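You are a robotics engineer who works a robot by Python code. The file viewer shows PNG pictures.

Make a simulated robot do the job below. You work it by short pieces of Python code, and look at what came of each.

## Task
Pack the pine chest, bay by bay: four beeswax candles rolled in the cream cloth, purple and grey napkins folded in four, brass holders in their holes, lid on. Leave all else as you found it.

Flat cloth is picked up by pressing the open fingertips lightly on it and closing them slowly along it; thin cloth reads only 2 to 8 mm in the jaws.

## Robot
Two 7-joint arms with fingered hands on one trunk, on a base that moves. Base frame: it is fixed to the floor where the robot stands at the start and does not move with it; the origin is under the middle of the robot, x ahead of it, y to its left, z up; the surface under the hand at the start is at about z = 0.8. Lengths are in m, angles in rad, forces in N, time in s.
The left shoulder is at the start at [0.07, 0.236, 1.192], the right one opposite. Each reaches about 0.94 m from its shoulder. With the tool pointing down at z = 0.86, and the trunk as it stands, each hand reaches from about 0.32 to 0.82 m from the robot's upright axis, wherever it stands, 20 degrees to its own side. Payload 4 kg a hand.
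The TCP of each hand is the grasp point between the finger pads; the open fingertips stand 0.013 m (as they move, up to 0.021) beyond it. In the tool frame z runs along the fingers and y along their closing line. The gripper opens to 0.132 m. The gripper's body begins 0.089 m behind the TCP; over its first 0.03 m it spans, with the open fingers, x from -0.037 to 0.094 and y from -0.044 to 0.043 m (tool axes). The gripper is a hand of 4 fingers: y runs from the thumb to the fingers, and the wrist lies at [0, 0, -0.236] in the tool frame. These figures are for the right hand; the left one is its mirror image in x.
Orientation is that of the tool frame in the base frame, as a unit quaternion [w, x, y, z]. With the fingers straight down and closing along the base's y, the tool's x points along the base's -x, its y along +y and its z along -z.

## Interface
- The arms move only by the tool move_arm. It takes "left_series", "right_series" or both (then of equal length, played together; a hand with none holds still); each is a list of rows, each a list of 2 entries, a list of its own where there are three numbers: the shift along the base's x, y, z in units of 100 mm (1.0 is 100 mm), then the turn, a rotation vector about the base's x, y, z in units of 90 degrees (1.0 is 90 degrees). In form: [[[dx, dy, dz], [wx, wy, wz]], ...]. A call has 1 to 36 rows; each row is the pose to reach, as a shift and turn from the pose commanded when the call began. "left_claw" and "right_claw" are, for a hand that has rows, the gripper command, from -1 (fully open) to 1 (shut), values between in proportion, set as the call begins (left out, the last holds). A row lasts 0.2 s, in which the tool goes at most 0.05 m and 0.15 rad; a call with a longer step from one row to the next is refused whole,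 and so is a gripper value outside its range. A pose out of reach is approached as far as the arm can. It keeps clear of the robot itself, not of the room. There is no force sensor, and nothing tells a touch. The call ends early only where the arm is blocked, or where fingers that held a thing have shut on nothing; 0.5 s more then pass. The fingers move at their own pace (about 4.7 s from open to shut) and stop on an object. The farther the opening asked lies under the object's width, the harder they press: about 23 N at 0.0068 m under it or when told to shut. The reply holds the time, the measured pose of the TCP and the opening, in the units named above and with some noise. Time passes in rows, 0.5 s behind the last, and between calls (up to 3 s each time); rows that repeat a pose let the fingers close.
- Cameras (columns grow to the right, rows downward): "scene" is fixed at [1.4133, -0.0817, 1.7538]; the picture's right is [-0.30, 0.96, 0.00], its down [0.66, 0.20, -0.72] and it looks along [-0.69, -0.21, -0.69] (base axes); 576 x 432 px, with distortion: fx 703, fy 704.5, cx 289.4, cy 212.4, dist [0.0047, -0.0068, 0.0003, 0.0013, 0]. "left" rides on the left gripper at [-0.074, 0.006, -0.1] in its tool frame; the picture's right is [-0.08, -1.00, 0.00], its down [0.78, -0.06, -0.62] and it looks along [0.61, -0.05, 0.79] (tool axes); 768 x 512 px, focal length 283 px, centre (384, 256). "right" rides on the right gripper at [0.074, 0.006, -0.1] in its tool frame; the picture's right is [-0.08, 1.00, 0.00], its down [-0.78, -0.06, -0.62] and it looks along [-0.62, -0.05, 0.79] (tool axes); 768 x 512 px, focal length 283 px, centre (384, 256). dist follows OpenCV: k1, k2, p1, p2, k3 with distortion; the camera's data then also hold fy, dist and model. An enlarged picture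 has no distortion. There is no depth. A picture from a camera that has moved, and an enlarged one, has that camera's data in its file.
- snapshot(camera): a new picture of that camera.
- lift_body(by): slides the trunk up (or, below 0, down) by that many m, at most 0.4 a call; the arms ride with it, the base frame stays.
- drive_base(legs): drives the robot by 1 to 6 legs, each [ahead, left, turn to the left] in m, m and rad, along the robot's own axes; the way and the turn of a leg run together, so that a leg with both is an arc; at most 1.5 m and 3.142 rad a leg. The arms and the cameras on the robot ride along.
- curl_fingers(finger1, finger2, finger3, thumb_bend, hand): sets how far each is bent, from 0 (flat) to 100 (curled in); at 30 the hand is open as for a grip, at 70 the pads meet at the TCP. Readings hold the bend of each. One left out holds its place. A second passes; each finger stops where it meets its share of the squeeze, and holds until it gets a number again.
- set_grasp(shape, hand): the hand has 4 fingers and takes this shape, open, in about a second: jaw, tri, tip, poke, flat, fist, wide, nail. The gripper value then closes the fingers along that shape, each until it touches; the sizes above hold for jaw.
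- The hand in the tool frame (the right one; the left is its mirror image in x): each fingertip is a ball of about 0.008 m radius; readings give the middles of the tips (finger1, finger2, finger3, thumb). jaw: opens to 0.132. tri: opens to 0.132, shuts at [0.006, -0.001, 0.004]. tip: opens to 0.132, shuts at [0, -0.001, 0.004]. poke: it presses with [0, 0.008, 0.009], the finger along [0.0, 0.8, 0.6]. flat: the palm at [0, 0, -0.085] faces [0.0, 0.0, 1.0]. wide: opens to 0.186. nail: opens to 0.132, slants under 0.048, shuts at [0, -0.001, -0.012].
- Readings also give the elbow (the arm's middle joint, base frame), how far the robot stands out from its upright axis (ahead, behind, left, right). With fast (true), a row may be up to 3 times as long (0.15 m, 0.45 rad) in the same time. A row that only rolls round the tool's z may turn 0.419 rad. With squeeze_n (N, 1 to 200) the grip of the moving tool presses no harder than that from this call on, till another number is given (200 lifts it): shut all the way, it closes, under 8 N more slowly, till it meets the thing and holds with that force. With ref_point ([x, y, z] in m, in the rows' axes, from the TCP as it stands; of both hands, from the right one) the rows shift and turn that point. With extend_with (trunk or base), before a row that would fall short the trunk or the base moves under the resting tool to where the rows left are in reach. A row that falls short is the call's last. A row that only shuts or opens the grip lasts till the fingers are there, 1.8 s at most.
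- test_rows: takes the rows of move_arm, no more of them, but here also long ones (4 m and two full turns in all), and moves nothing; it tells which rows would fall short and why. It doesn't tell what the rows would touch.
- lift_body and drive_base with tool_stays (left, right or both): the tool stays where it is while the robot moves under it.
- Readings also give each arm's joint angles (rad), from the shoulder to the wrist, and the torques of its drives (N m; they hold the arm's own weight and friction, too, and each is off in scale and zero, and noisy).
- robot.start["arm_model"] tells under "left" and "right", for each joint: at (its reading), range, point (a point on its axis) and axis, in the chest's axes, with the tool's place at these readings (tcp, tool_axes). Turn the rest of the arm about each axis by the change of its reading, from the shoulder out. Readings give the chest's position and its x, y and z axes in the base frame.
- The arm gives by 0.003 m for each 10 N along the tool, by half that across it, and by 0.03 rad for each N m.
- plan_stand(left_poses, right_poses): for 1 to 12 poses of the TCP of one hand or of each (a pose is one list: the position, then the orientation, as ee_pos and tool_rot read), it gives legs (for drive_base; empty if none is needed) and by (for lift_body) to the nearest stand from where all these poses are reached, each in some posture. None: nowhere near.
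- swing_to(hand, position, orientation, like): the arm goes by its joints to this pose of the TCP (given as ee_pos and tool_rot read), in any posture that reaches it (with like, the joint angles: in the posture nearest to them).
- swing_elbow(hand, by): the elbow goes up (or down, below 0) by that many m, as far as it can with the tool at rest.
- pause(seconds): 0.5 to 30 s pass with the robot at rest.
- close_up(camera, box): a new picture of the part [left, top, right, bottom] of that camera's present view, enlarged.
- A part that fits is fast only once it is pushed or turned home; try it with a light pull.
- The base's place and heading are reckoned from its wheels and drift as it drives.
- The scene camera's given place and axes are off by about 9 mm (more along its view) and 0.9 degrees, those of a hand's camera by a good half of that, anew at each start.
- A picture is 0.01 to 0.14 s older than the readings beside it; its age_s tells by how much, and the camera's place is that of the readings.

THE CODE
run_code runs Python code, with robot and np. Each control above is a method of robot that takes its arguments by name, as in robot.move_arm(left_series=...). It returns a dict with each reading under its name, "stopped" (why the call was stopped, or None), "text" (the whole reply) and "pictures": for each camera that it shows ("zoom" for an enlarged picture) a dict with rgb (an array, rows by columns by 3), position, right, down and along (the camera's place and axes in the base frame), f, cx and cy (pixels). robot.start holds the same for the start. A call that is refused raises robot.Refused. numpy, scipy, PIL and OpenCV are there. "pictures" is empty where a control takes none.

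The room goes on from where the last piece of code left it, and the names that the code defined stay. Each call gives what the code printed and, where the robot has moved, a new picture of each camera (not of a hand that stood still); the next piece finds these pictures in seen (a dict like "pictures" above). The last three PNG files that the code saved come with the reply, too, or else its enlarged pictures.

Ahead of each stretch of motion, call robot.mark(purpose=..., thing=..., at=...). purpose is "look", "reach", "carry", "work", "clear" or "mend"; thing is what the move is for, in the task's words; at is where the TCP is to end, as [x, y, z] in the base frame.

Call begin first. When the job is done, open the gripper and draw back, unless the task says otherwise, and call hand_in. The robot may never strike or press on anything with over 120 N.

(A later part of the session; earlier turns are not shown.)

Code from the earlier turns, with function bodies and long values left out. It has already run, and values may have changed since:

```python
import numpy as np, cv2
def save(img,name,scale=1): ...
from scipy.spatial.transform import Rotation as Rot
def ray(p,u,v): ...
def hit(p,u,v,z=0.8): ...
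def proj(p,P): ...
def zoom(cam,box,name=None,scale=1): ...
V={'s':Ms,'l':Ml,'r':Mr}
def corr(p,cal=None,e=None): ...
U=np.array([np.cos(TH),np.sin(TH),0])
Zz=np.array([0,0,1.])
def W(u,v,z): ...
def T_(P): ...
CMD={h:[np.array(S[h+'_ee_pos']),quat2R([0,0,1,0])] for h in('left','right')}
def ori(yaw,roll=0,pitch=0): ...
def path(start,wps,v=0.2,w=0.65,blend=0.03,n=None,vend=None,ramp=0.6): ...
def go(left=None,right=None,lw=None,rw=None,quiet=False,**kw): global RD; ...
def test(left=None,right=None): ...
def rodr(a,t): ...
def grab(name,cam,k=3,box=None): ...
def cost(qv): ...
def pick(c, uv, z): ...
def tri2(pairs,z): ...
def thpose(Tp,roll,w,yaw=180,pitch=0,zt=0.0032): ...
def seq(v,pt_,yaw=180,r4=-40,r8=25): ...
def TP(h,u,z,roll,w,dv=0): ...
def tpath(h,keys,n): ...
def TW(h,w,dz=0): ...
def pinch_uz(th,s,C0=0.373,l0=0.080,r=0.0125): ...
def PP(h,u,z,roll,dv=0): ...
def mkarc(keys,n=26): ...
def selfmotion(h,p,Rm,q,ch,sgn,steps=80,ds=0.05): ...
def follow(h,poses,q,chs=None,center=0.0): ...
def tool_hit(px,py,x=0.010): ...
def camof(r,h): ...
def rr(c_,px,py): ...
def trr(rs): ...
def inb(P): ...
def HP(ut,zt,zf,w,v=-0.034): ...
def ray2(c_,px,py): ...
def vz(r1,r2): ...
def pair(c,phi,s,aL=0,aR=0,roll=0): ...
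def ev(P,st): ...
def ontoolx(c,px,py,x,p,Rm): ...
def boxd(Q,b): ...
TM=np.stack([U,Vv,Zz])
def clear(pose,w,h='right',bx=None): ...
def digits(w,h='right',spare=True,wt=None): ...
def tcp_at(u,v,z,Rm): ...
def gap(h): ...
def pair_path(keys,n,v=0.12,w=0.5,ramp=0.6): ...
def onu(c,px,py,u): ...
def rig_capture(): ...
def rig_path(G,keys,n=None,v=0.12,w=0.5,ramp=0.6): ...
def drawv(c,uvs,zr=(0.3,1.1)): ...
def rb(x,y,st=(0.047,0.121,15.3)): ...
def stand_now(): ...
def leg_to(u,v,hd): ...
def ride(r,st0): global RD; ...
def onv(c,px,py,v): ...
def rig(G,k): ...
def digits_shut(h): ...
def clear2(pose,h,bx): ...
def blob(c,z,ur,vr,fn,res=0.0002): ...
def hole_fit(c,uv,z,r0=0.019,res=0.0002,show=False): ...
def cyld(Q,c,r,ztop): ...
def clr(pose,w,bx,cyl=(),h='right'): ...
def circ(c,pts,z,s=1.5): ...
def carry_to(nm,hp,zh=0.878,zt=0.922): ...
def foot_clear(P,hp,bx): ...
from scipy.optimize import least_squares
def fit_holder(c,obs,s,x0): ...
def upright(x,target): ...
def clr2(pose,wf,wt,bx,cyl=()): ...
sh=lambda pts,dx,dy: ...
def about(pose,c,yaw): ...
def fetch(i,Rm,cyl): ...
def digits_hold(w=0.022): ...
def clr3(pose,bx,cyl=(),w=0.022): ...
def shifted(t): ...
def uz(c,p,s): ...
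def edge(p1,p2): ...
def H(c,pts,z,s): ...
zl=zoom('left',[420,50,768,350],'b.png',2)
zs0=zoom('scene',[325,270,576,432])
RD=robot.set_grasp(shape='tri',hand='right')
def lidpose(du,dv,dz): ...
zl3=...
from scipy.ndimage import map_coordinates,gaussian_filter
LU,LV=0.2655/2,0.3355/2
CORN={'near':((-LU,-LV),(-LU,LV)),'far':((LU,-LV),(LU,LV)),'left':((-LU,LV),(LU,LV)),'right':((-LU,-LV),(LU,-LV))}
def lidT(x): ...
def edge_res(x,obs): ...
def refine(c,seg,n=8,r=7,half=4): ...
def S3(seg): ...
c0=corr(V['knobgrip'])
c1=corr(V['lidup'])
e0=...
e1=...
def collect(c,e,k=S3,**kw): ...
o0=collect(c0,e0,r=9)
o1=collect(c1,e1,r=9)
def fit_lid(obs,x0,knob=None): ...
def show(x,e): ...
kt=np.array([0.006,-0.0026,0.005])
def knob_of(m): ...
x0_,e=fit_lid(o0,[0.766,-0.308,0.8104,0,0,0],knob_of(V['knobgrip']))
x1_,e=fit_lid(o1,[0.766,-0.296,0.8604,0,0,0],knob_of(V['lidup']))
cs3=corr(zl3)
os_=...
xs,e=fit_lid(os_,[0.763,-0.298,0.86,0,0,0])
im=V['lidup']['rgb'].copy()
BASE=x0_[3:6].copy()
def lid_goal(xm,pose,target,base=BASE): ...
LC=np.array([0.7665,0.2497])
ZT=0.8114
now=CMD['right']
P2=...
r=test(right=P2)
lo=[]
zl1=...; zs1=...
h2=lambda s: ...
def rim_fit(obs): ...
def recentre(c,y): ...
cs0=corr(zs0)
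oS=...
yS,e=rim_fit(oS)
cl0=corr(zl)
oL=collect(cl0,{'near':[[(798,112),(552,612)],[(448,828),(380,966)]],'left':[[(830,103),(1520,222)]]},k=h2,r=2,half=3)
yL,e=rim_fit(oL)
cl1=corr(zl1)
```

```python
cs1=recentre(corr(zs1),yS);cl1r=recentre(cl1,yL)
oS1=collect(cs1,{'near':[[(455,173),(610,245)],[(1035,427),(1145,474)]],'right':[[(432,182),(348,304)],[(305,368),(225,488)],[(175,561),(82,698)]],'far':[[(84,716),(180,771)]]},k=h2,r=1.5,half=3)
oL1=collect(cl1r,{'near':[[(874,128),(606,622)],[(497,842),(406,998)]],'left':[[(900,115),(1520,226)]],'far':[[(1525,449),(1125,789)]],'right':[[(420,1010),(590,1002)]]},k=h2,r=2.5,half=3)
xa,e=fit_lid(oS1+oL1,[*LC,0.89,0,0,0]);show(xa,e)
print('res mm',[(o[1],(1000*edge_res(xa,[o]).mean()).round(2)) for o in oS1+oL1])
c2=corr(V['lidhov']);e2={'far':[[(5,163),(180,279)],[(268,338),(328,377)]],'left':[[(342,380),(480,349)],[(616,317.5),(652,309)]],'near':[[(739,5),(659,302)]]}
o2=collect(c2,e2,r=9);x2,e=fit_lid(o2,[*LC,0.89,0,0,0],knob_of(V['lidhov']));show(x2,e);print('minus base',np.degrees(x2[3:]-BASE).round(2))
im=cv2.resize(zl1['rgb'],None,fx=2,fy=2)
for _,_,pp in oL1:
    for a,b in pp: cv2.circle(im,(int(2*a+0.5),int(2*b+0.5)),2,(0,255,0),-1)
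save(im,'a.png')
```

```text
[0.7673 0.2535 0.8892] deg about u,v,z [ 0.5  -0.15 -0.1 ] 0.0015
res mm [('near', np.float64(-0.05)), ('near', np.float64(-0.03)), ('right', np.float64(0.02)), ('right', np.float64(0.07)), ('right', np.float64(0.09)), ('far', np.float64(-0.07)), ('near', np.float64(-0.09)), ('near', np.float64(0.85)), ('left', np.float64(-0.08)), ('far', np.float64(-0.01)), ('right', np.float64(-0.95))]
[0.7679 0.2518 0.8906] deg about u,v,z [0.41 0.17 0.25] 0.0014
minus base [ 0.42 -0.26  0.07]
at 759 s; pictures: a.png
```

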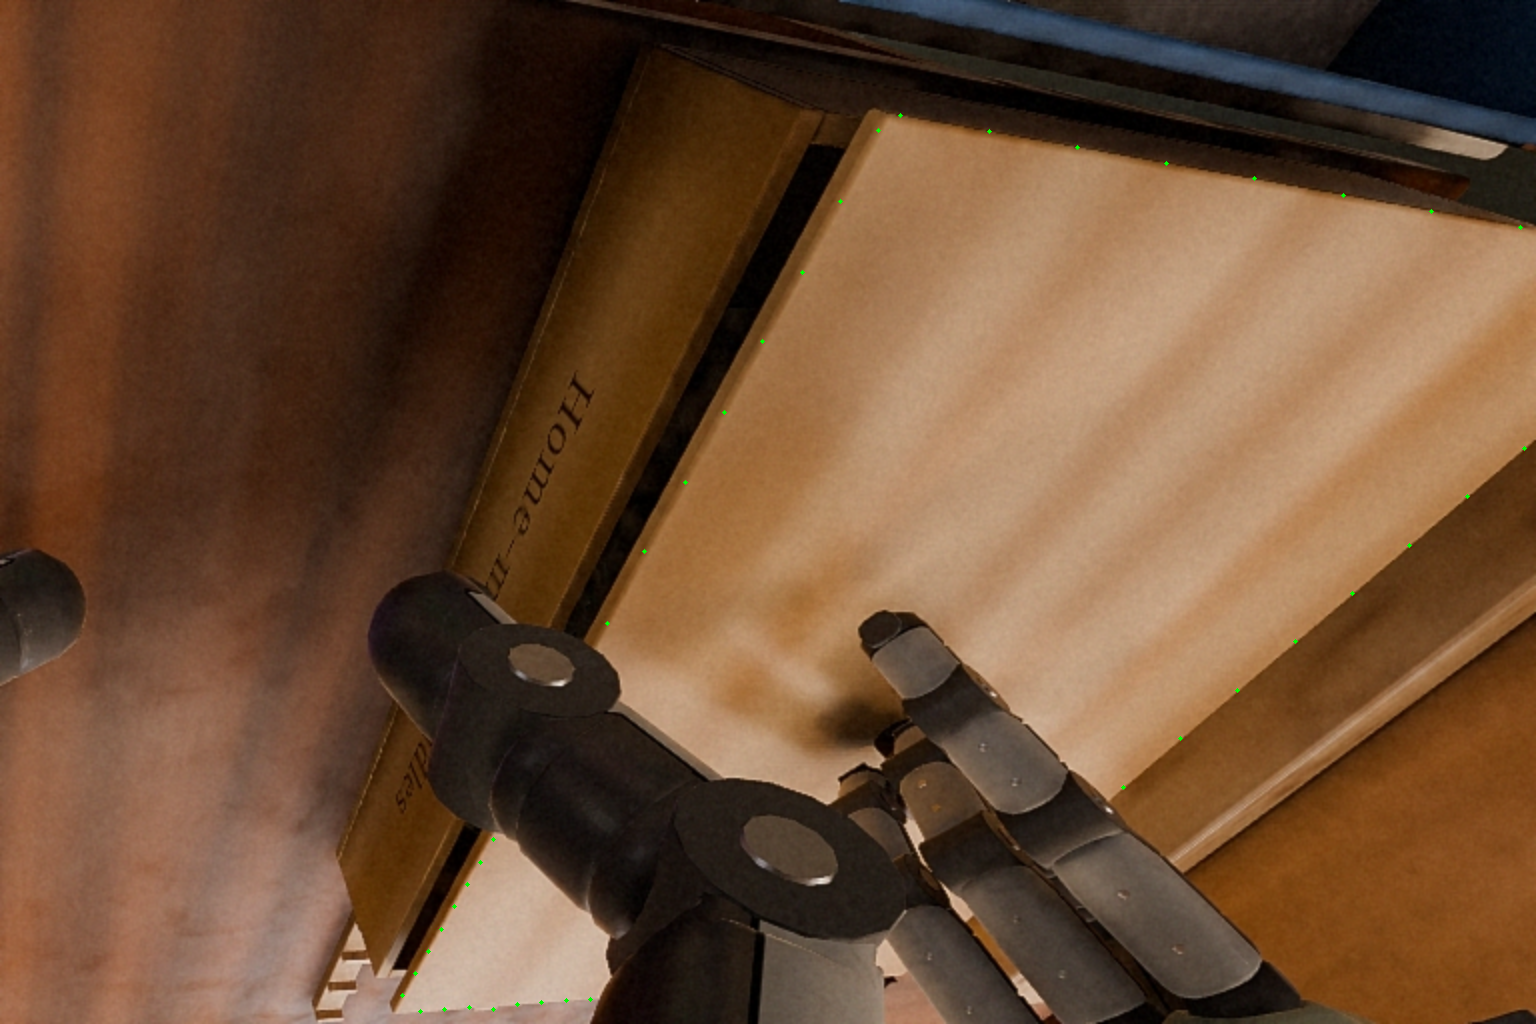

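```python
def edge_at(o,z):
    Q=np.array([T_(hit(o[0],a,b,z)) for a,b in o[2]]);return Q
def rep(obs,zf):
    for o in obs:
        k=0 if o[1] in('near','far') else 1
        Q=edge_at(o,0.88);zz=[zf(q[0],q[1]) for q in Q];Q=np.array([T_(hit(o[0],a,b,z_)) for (a,b),z_ in zip(o[2],zz)])
        print(o[1],Q[0,:2],Q[-1,:2],'mean',Q[:,k].mean().round(4))
print('rim scene');rep(oS,lambda u,v:0.868);print('rim left');rep(oL,lambda u,v:0.868)
zf=lambda u,v:xa[2]+xa[3]*(v-xa[1])-xa[4]*(u-xa[0])
print('lid scene');rep([(corr(zs1),o[1],o[2]) for o in oS1],zf);print('lid left');rep([(cl1,o[1],o[2]) for o in oL1],zf)
save(zs1['rgb'],'a.png')
```

```text
rim scene
near [0.6296 0.0858] [0.6288 0.3393] mean 0.6292
right [0.6387 0.0794] [0.6951 0.0794] mean 0.0794
right [0.7222 0.0793] [0.7843 0.0795] mean 0.0794
right [0.8195 0.0795] [0.8867 0.0797] mean 0.0796
far [0.8956 0.0831] [0.8957 0.118 ] mean 0.8957
rim left
near [0.631  0.4154] [0.6305 0.284 ] mean 0.6307
near [0.6299 0.1847] [0.6296 0.0928] mean 0.6298
left [0.6375 0.4176] [0.8564 0.4176] mean 0.4176
lid scene
near [0.6302 0.0893] [0.6307 0.1492] mean 0.6303
near [0.6303 0.2991] [0.6302 0.3354] mean 0.6302
right [0.6384 0.0831] [0.705  0.0833] mean 0.0832
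right [0.7379 0.0832] [0.7962 0.0833] mean 0.0832
right [0.8301 0.0833] [0.8901 0.0834] mean 0.0833
far [0.8959 0.0878] [0.8957 0.1217] mean 0.8958
lid left
near [0.6317 0.4189] [0.6314 0.2988] mean 0.6316
near [0.6331 0.2044] [0.6309 0.103 ] mean 0.632
left [0.6345 0.4218] [0.8129 0.4214] mean 0.4217
far [0.8972 0.3702] [0.8968 0.2234] mean 0.8969
right [0.6436 0.0887] [0.7254 0.0872] mean 0.0879
at 759 s; pictures: a.png
```

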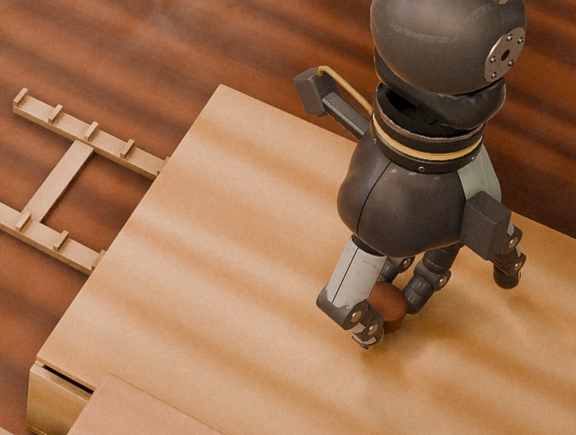

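```python
now=CMD['right']
G=lid_goal(xa,now,(LC[0],LC[1]+0.0005,0.8815),base=np.zeros(3))
P=path(now,[G],v=0.012,n=5)
robot.mark(purpose='carry',thing='lid',at=list(map(float,G[0])))
go(right=P)
def auto_obs(c,x,spec,r=2.5,half=3):
    T=lidT(x);out=[]
    for nm,spans in spec.items():
        A,B=np.array(CORN[nm][0]),np.array(CORN[nm][1])
        for f0,f1 in spans:
            seg=[np.array(proj(c,T(*(A+(B-A)*f)))).ravel()[:2] for f in(f0,f1)]
            out.append((c,nm,refine(c,seg,r=r,half=half)))
    return out
SP_S={'near':[(0.02,0.17),(0.66,0.74)],'right':[(0.03,0.25),(0.42,0.6),(0.76,0.97)],'far':[(0.012,0.1)]}
SP_L={'near':[(0.65,0.98),(0.05,0.28)],'left':[(0.02,0.65)],'far':[(0.42,0.8)]}
def look_lid(xg):
    zs=zoom('scene',[325,250,576,432]);zs['cam']='scene';zl_=zoom('left',[420,50,768,350]);zl_['cam']='left'
    a,b=recentre(corr(zs),yS),recentre(corr(zl_),yL);x=np.array(xg,float)
    for r_ in (5,2.5):
        ob=auto_obs(a,x,SP_S,r=min(r_,2.5))+auto_obs(b,x,SP_L,r=r_);x,e=fit_lid(ob,x)
    show(x,e);print('res mm',[(o[1],float((1000*edge_res(x,[o]).mean()).round(2))) for o in ob])
    for c_,nm in((a,'a.png'),(b,'b.png')):
        im=cv2.resize(c_['rgb'],None,fx=2,fy=2,interpolation=cv2.INTER_CUBIC)
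        for o in ob:
            if o[0] is c_:
                for p,q in o[2]: cv2.circle(im,(int(2*p+1),int(2*q+1)),2,(0,255,0),-1)
        save(im,nm)
    return x
xb=look_lid([*LC,0.8815,0,0,0])
```

```text
right uvz [0.7672 0.2527 0.9068] err mm [-0.1 -0.   0.2] deg [-0.2  0.1 -0.2] w 0.02 bend [69.0, 65.0, 27.0, 62.0] q [ 1.74 -0.21 -1.99  0.78 -1.26  0.44  0.04]
t 761.3 stopped None base [0.1634, 0.0213, -0.104] chest z 1.2127
[0.7657 0.2477 0.8818] deg about u,v,z [-0.41  0.17 -0.17] 0.0019
res mm [('near', -0.16), ('near', -0.01), ('right', -0.11), ('right', 0.01), ('right', 0.04), ('far', 1.34), ('near', -0.09), ('near', -0.04), ('left', 0.0), ('far', 0.24)]
at 761 s; pictures: scene, right, a.png, b.png
```

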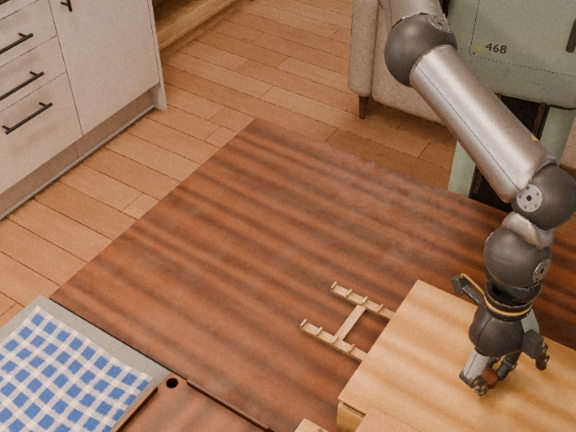

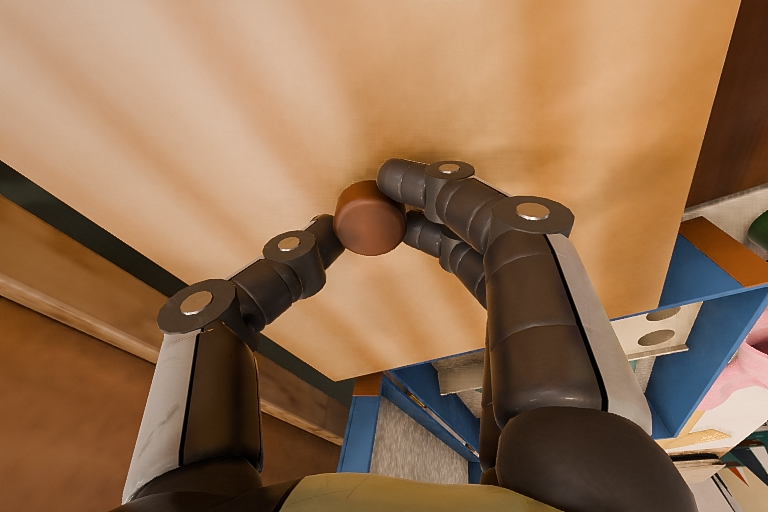

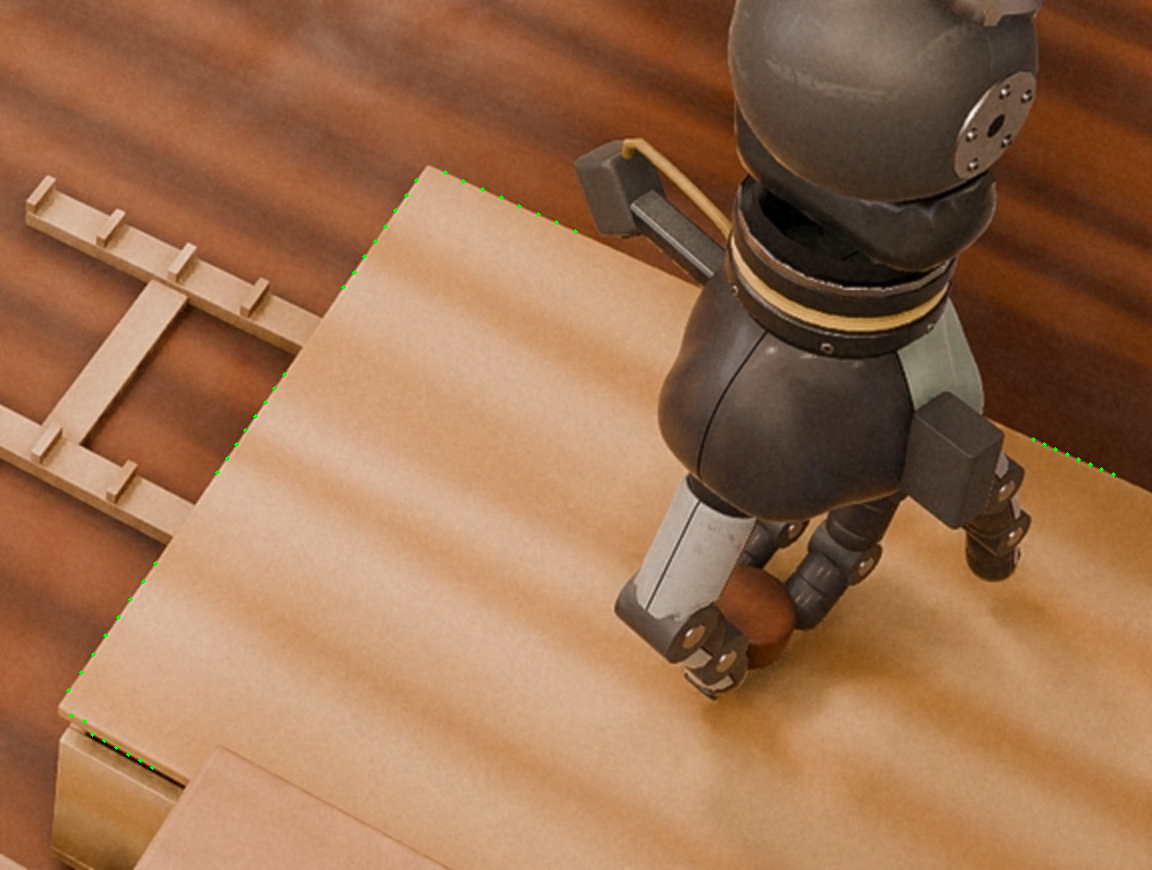

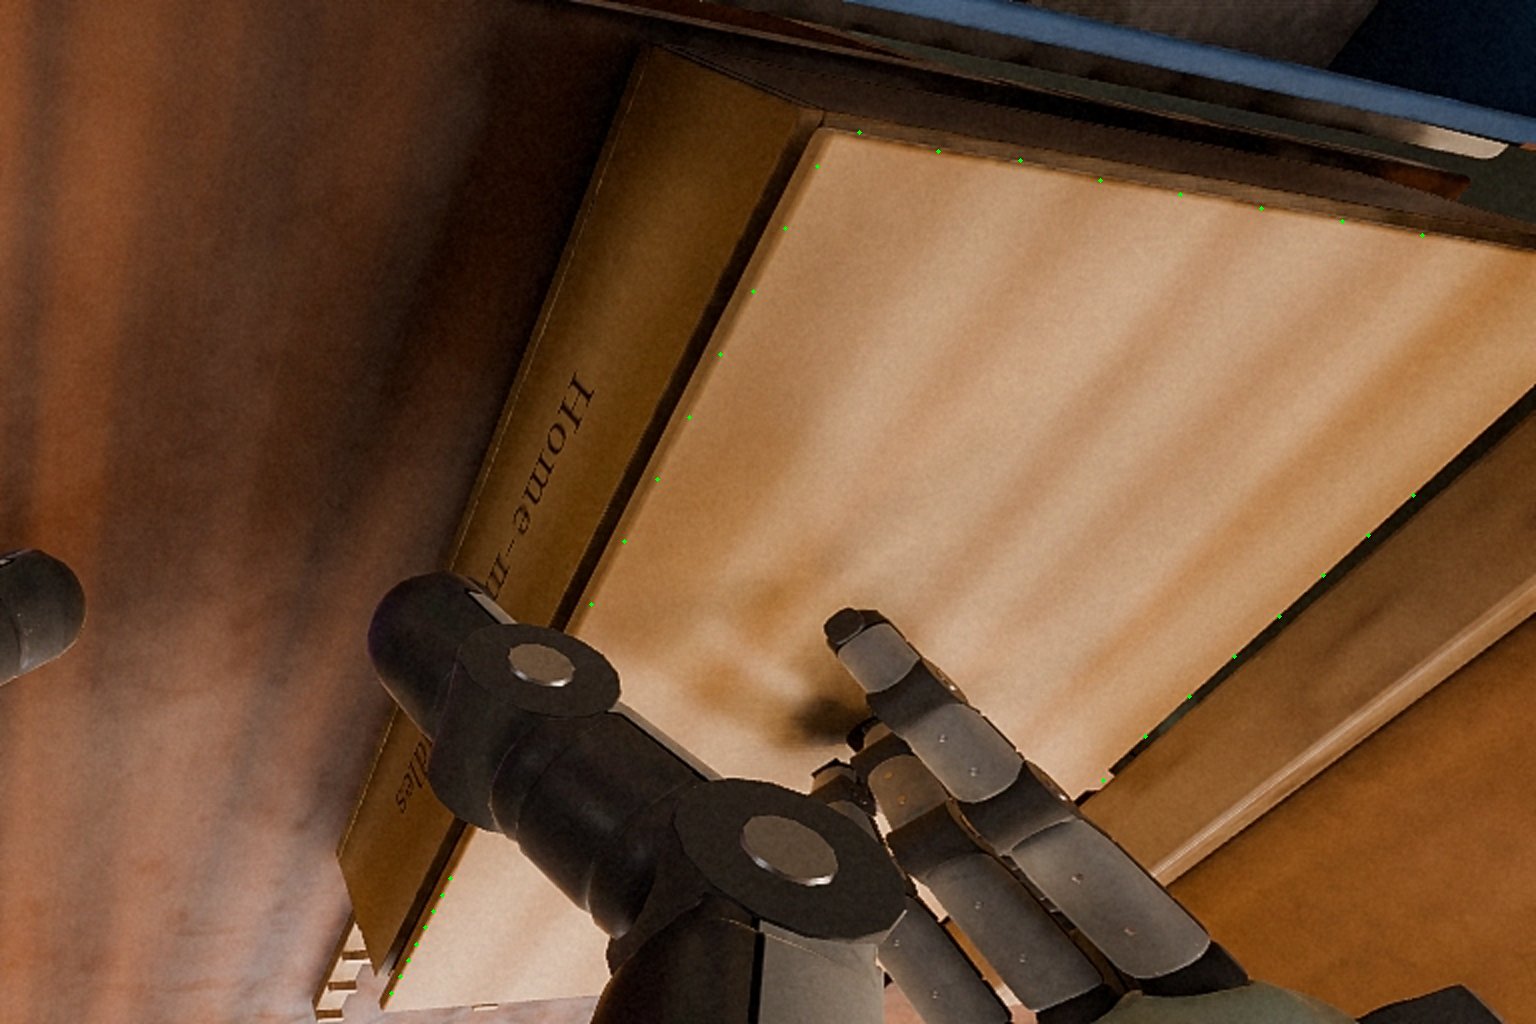

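```python
now=CMD['right'];xm=xb.copy();xm[3:5]*=0.7
A=lid_goal(xm,now,(LC[0]-0.0001,LC[1]-0.0003,0.8802),base=np.zeros(3));B=lid_goal(xm,now,(LC[0]-0.0001,LC[1]-0.0003,0.8735),base=np.zeros(3))
P=path(now,[A,B],v=0.008,blend=0.0008,ramp=0.3)
print(len(P))
go(right=P);print(RD['right_fingertips'])
xc=look_lid([*LC,0.8738,0,0,0])
z=zoom('scene',[325,385,389,432],'c.png',1.5)
```

```text
8
right uvz [0.7672 0.2548 0.8988] err mm [-0.6  0.5  0.5] deg [-0.2  0.   0. ] w 0.02 bend [69.0, 65.0, 27.0, 62.0] q [ 1.72 -0.22 -2.    0.78 -1.24  0.43  0.04]
t 763.0 stopped None base [0.1634, 0.0213, -0.104] chest z 1.2128
[[0.0231, 0.0118, 0.0048], [0.0003, 0.0168, 0.0049], [-0.0225, 0.0782, 0.0044], [-0.0001, -0.0208, 0.0028]]
[0.7657 0.25   0.8739] deg about u,v,z [0.08 0.13 0.01] 0.001
res mm [('near', -0.09), ('near', 0.01), ('right', -0.1), ('right', 0.01), ('right', 0.04), ('far', 0.09), ('near', -0.14), ('near', -0.02), ('left', 0.05), ('far', 0.12)]
at 763 s; pictures: scene, right, a.png, b.png, c.png
```

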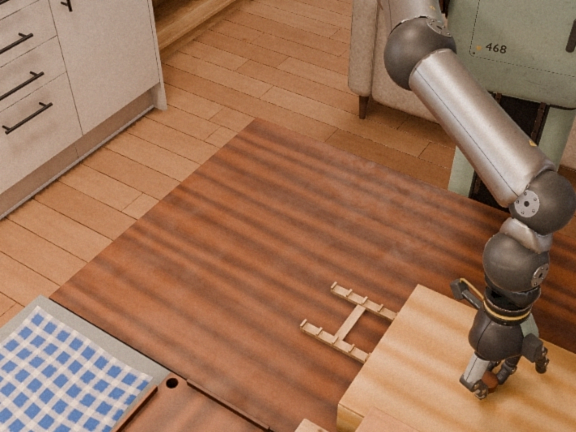

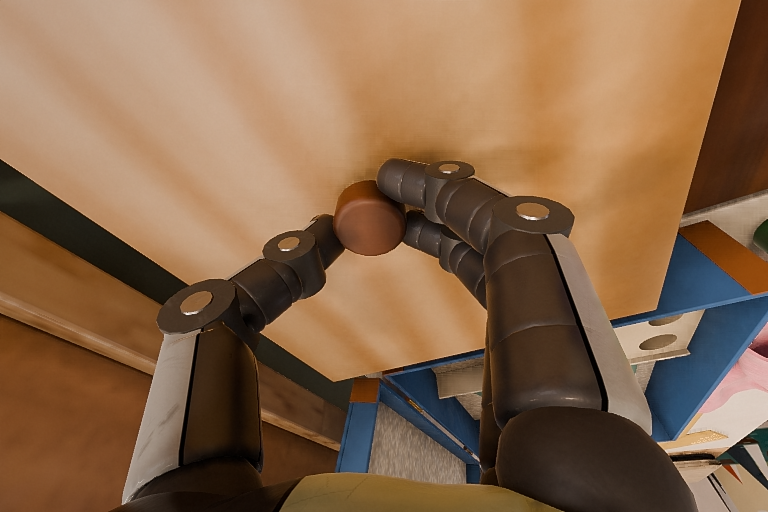

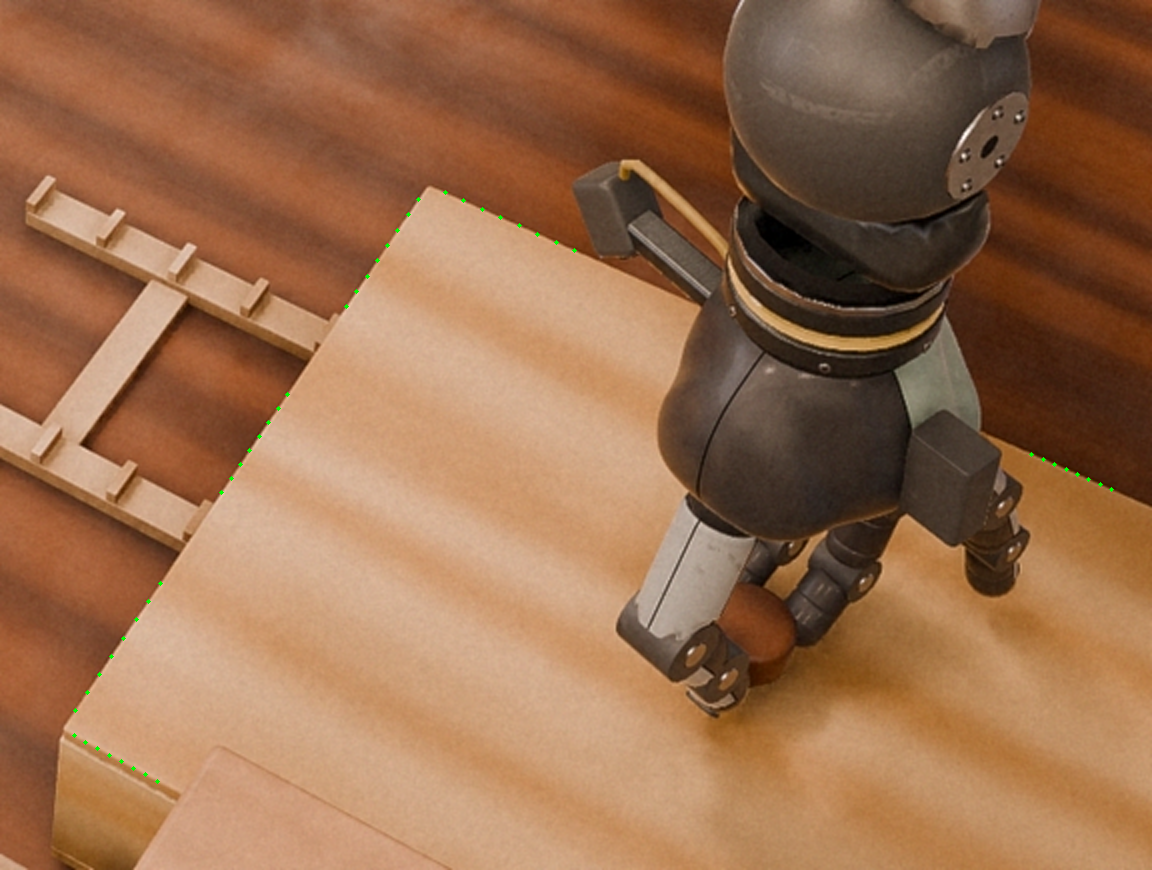

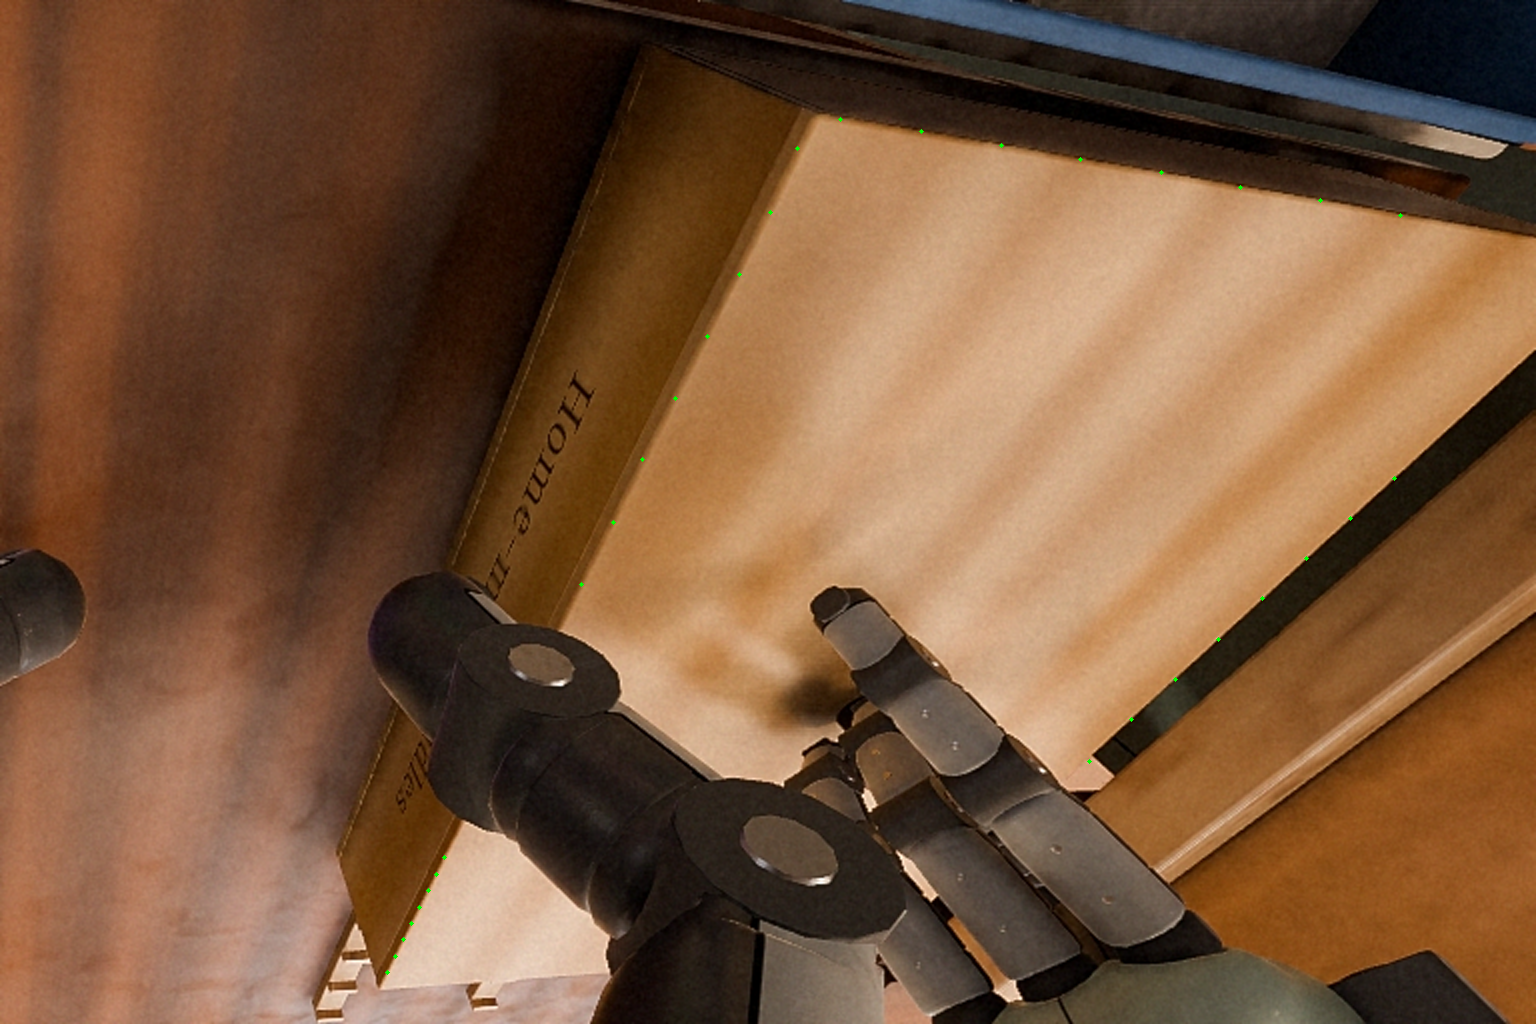

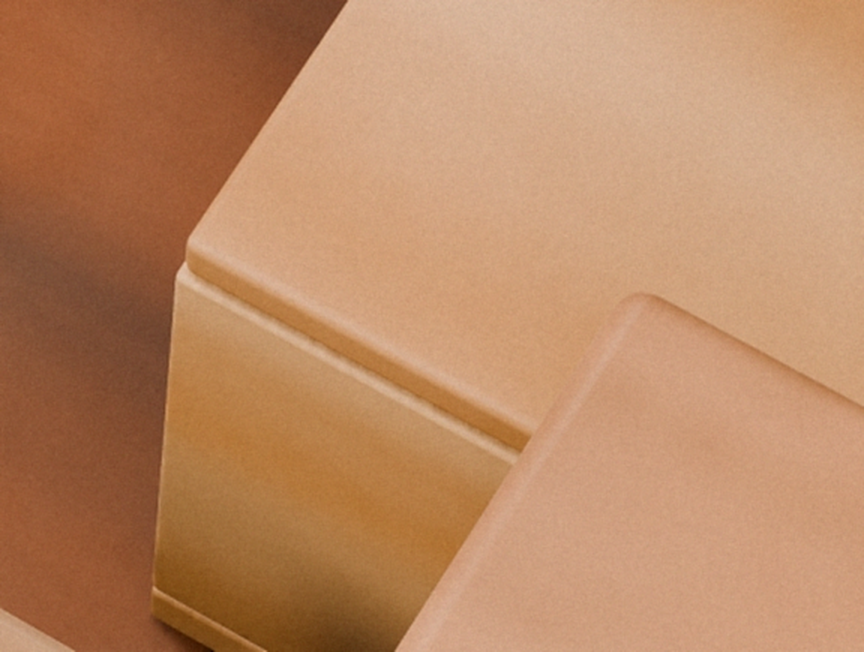

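```python
now=CMD['right'];B=(now[0]-0.004*Zz+0.0005*U,now[1])
robot.mark(purpose='work',thing='lid',at=list(map(float,B[0])))
go(right=path(now,[B],v=0.008,ramp=0.3));print(RD['right_fingertips'])
xd=look_lid([*LC,0.8728,0,0,0])
z=zoom('scene',[325,385,389,432],'c.png',1.5)
z=zoom('left',[540,60,630,120]);save((255*(z['rgb']/255.)**0.6).astype(np.uint8),'b.png',1.2)
z=zoom('left',[410,290,500,350]);save((255*(z['rgb']/255.)**0.7).astype(np.uint8),'a.png',1.2)
```

```text
right uvz [0.7677 0.255  0.8984] err mm [-0.7  0.6  4.1] deg [-0.1  0.1  0. ] w 0.0204 bend [69.0, 65.0, 27.0, 62.0] q [ 1.72 -0.22 -2.    0.77 -1.24  0.43  0.04]
t 764.0 stopped None base [0.1633, 0.0213, -0.104] chest z 1.2131
[[0.0231, 0.0111, 0.0043], [-0.0002, 0.0172, 0.0041], [-0.0225, 0.0782, 0.0044], [-0.0001, -0.0208, 0.0028]]
[0.7661 0.2501 0.8739] deg about u,v,z [0.09 0.15 0.05] 0.0007
res mm [('near', -0.03), ('near', 0.01), ('right', -0.07), ('right', -0.02), ('right', 0.06), ('far', 0.02), ('near', -0.12), ('near', 0.06), ('left', 0.03), ('far', -0.02)]
at 764 s; pictures: scene, c.png, b.png, a.png
```

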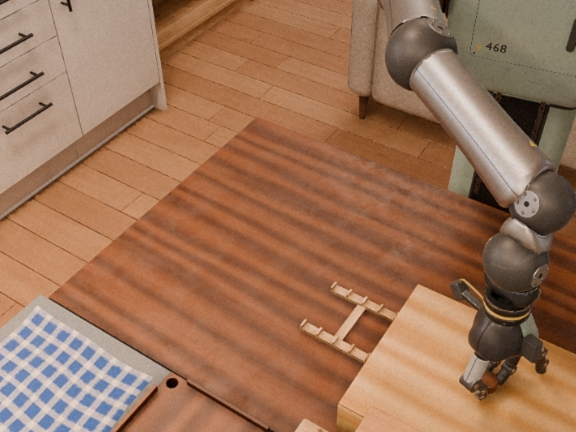

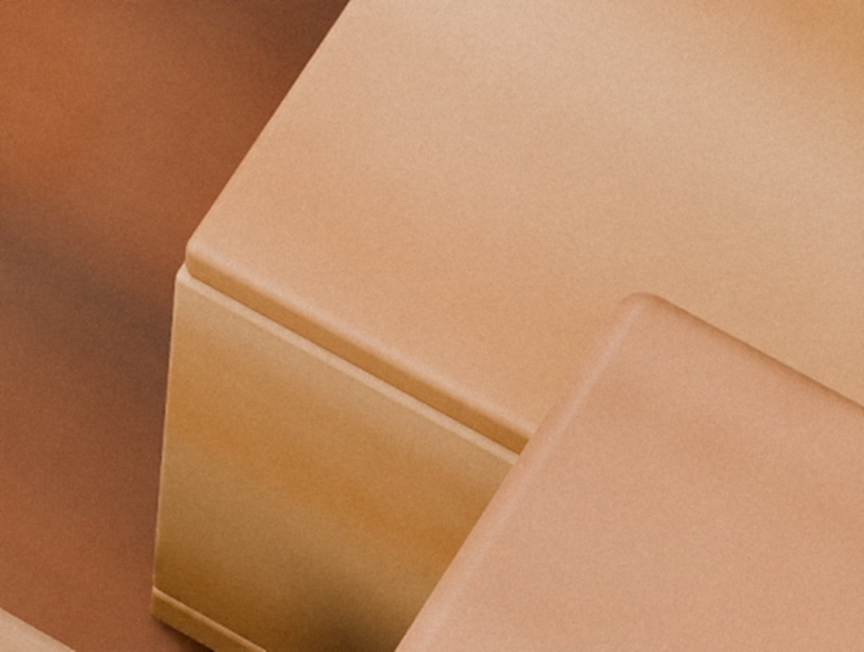

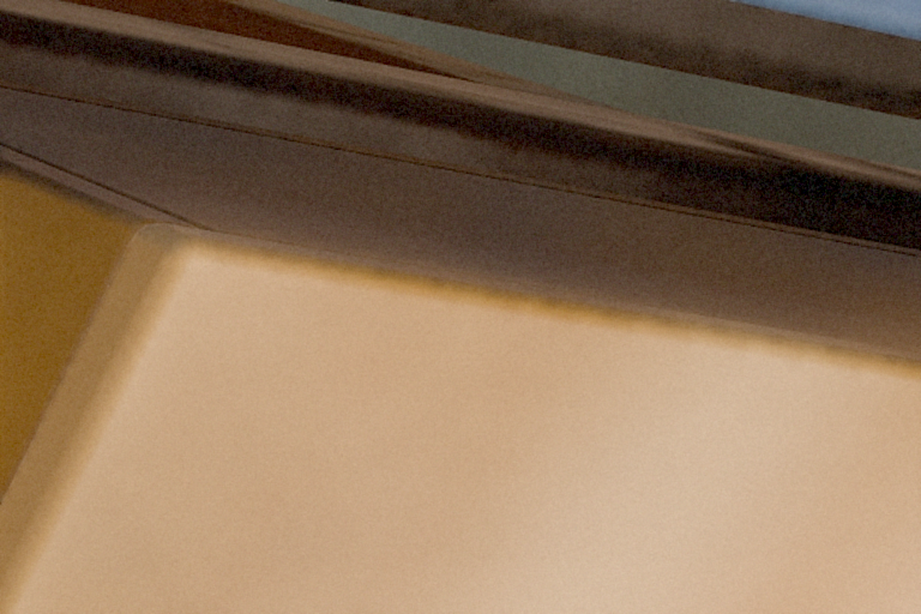

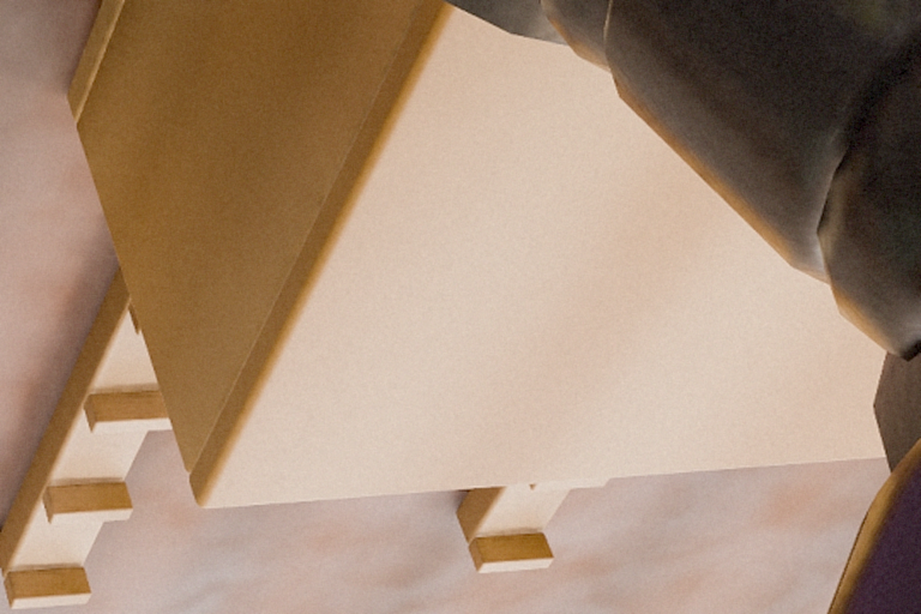

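```python
z=zoom('scene',[330,392,378,428],'a.png',2);z['cam']='scene';cz=recentre(corr(z),yS)
im=gaussian_filter(z['rgb'].astype(float).mean(2),0.7)
uf=LC[0]+LU
for v_ in (0.092,0.10,0.11):
    zz=np.arange(0.862,0.879,0.0005);pp=np.array([np.array(proj(cz,W(uf,v_,q))).ravel()[:2] for q in zz])
    print(v_,[(round(a,4),int(b)) for a,b in zip(zz.tolist(),map_coordinates(im,[pp[:,1],pp[:,0]],order=1))])
# plate thickness from the hover picture of the left camera: top edge against lower silhouette
im=gaussian_filter(zl1['rgb'].astype(float).mean(2),0.5);T=lidT(xa)
for b_ in (0.15,0.12):
    cc=np.arange(-0.009,0.003,0.0005);pp=np.array([np.array(proj(cl1r,T(-LU,b_,q))).ravel()[:2] for q in cc])
    print(b_,[(round(a*1000,1),int(b)) for a,b in zip(cc.tolist(),map_coordinates(im,[pp[:,1],pp[:,0]],order=1))])
```

```text
0.092 [(0.862, 144), (0.8625, 145), (0.863, 147), (0.8635, 147), (0.864, 149), (0.8645, 151), (0.865, 150), (0.8655, 151), (0.866, 150), (0.8665, 151), (0.867, 156), (0.8675, 170), (0.868, 173), (0.8685, 171), (0.869, 155), (0.8695, 123), (0.87, 120), (0.8705, 123), (0.871, 125), (0.8715, 125), (0.872, 127), (0.8725, 127), (0.873, 132), (0.8735, 146), (0.874, 159), (0.8745, 168), (0.875, 177), (0.8755, 181), (0.876, 182), (0.8765, 176), (0.877, 172), (0.8775, 169), (0.878, 168), (0.8785, 168), (0.879, 169)]
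0.1 [(0.862, 144), (0.8625, 146), (0.863, 145), (0.8635, 148), (0.864, 147), (0.8645, 147), (0.865, 149), (0.8655, 148), (0.866, 149), (0.8665, 149), (0.867, 156), (0.8675, 170), (0.868, 172), (0.8685, 169), (0.869, 155), (0.8695, 121), (0.87, 120), (0.8705, 122), (0.871, 123), (0.8715, 125), (0.872, 124), (0.8725, 126), (0.873, 130), (0.8735, 143), (0.874, 156), (0.8745, 166), (0.875, 176), (0.8755, 178), (0.876, 176), (0.8765, 173), (0.877, 170), (0.8775, 169), (0.878, 168), (0.8785, 165), (0.879, 166)]
0.11 [(0.862, 140), (0.8625, 142), (0.863, 145), (0.8635, 143), (0.864, 145), (0.8645, 147), (0.865, 148), (0.8655, 147), (0.866, 149), (0.8665, 150), (0.867, 155), (0.8675, 164), (0.868, 170), (0.8685, 167), (0.869, 157), (0.8695, 124), (0.87, 114), (0.8705, 121), (0.871, 122), (0.8715, 122), (0.872, 123), (0.8725, 126), (0.873, 132), (0.8735, 144), (0.874, 155), (0.8745, 165), (0.875, 174), (0.8755, 179), (0.876, 176), (0.8765, 175), (0.877, 171), (0.8775, 167), (0.878, 167), (0.8785, 167), (0.879, 166)]
0.15 [(-9.0, 3), (-8.5, 2), (-8.0, 3), (-7.5, 3), (-7.0, 3), (-6.5, 10), (-6.0, 31), (-5.5, 66), (-5.0, 73), (-4.5, 73), (-4.0, 72), (-3.5, 69), (-3.0, 68), (-2.5, 70), (-2.0, 74), (-1.5, 81), (-1.0, 88), (-0.5, 97), (0.0, 106), (0.5, 114), (1.0, 120), (1.5, 121), (2.0, 121), (2.5, 123)]
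0.12 [(-9.0, 4), (-8.5, 2), (-8.0, 1), (-7.5, 0), (-7.0, 1), (-6.5, 6), (-6.0, 26), (-5.5, 52), (-5.0, 68), (-4.5, 65), (-4.0, 63), (-3.5, 64), (-3.0, 64), (-2.5, 65), (-2.0, 69), (-1.5, 75), (-1.0, 80), (-0.5, 87), (0.0, 97), (0.5, 110), (1.0, 117), (1.5, 118), (2.0, 116), (2.5, 116)]
at 764 s; pictures: a.png
```

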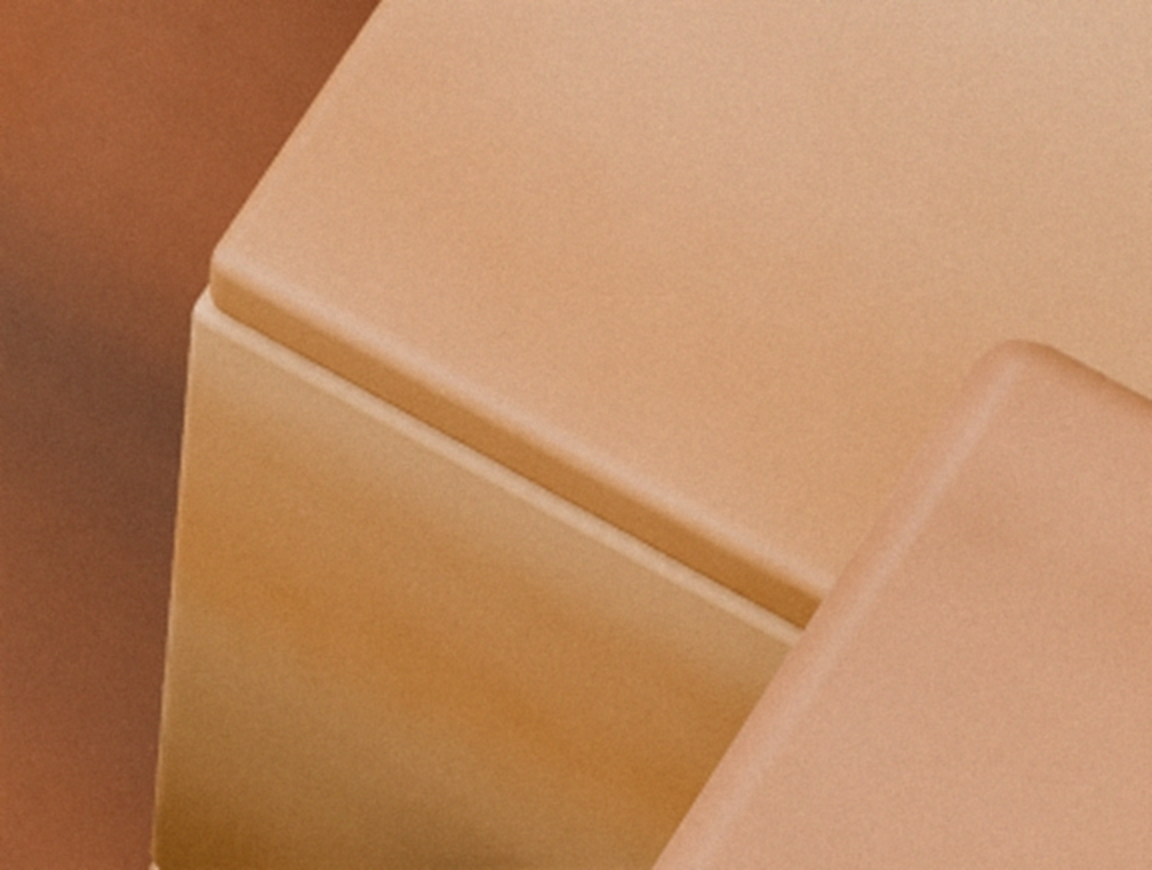

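```python
now=CMD['right'];up=(now[0]+0.0038*Zz,now[1])
end=(W(0.60,-0.03,0.985),ori(165,-2,-6))
P=path(up,[(up[0]+0.055*Zz,up[1]),end],v=0.2,blend=0.03)
r=test(right=P);print(len(P),r['text'][:30])
if 'fall short' not in r['text']:
    robot.mark(purpose='clear',thing='lid',at=list(map(float,end[0])))
    go(right=[up,up,up],rw=0.056,quiet=True);print(RD['right_fingertips'],gap('right'))
    if gap('right')>0.056:
        go(left=[CMD['left']],right=P,rw=0.132,lw=0.132)
        xe=look_lid([*LC,0.8739,0,0,0])
        z=zoom('scene',[290,240,576,432],'c.png',2)
```

```text
every row is in reach
right fingertips at the last pose, as now bent (base frame): [[0.547, -0.207, 0.978], [0.554, -0.185, 0.981], [0.513, -0.134, 0.981], [0.586, -0.204, 0.983]]
13 every row is in reach
right fi
[[0.0229, 0.0206, 0.005], [-0.0003, 0.0256, 0.0049], [-0.0232, 0.084, 0.0009], [0.0001, -0.0289, 0.0034]] 0.0545
at 765 s; pictures: scene, right
```

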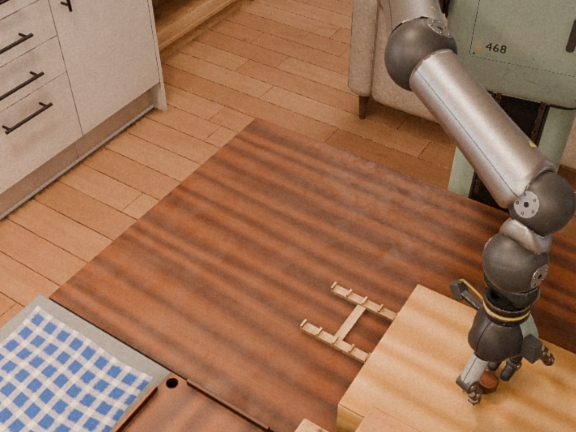

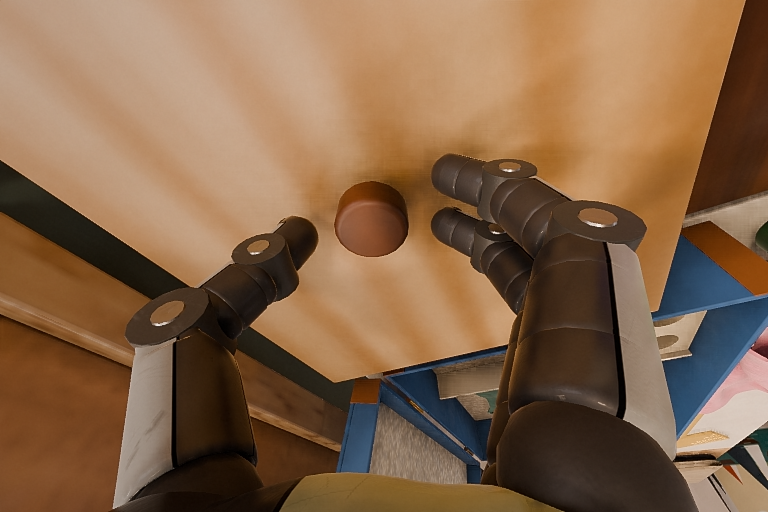

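```python
go(left=[CMD['left']],right=P,rw=0.132,lw=0.132)
SP_S={'near':[(0.02,0.3),(0.4,0.74)],'right':[(0.03,0.25),(0.42,0.6),(0.76,0.97)],'far':[(0.012,0.1)]}
z=zoom('scene',[290,240,576,432],'c.png',2)
z=zoom('left',[400,50,768,350],'b.png',1.7)
```

```text
left uvz [0.4983 0.3602 0.9747] err mm [ 0.1 -0.   0.5] deg [-0.1 -0.2 -0.1] w 0.132 bend [2.0, 30.0, 0.0, 30.0] q [ 2.24  1.05 -2.06  2.48 -1.25  0.13 -0.26]
right uvz [ 0.5992 -0.0297  0.9845] err mm [-0.8  0.3 -0.5] deg [-0.1  0.1 -0.1] w 0.132 bend [30.0, 30.0, 4.0, 30.0] q [ 2.16  0.78 -1.98  2.29 -1.23  0.26  0.36]
t 768.9 stopped None base [0.1633, 0.0213, -0.104] chest z 1.2127
at 769 s; pictures: scene, right, left, c.png, b.png
```

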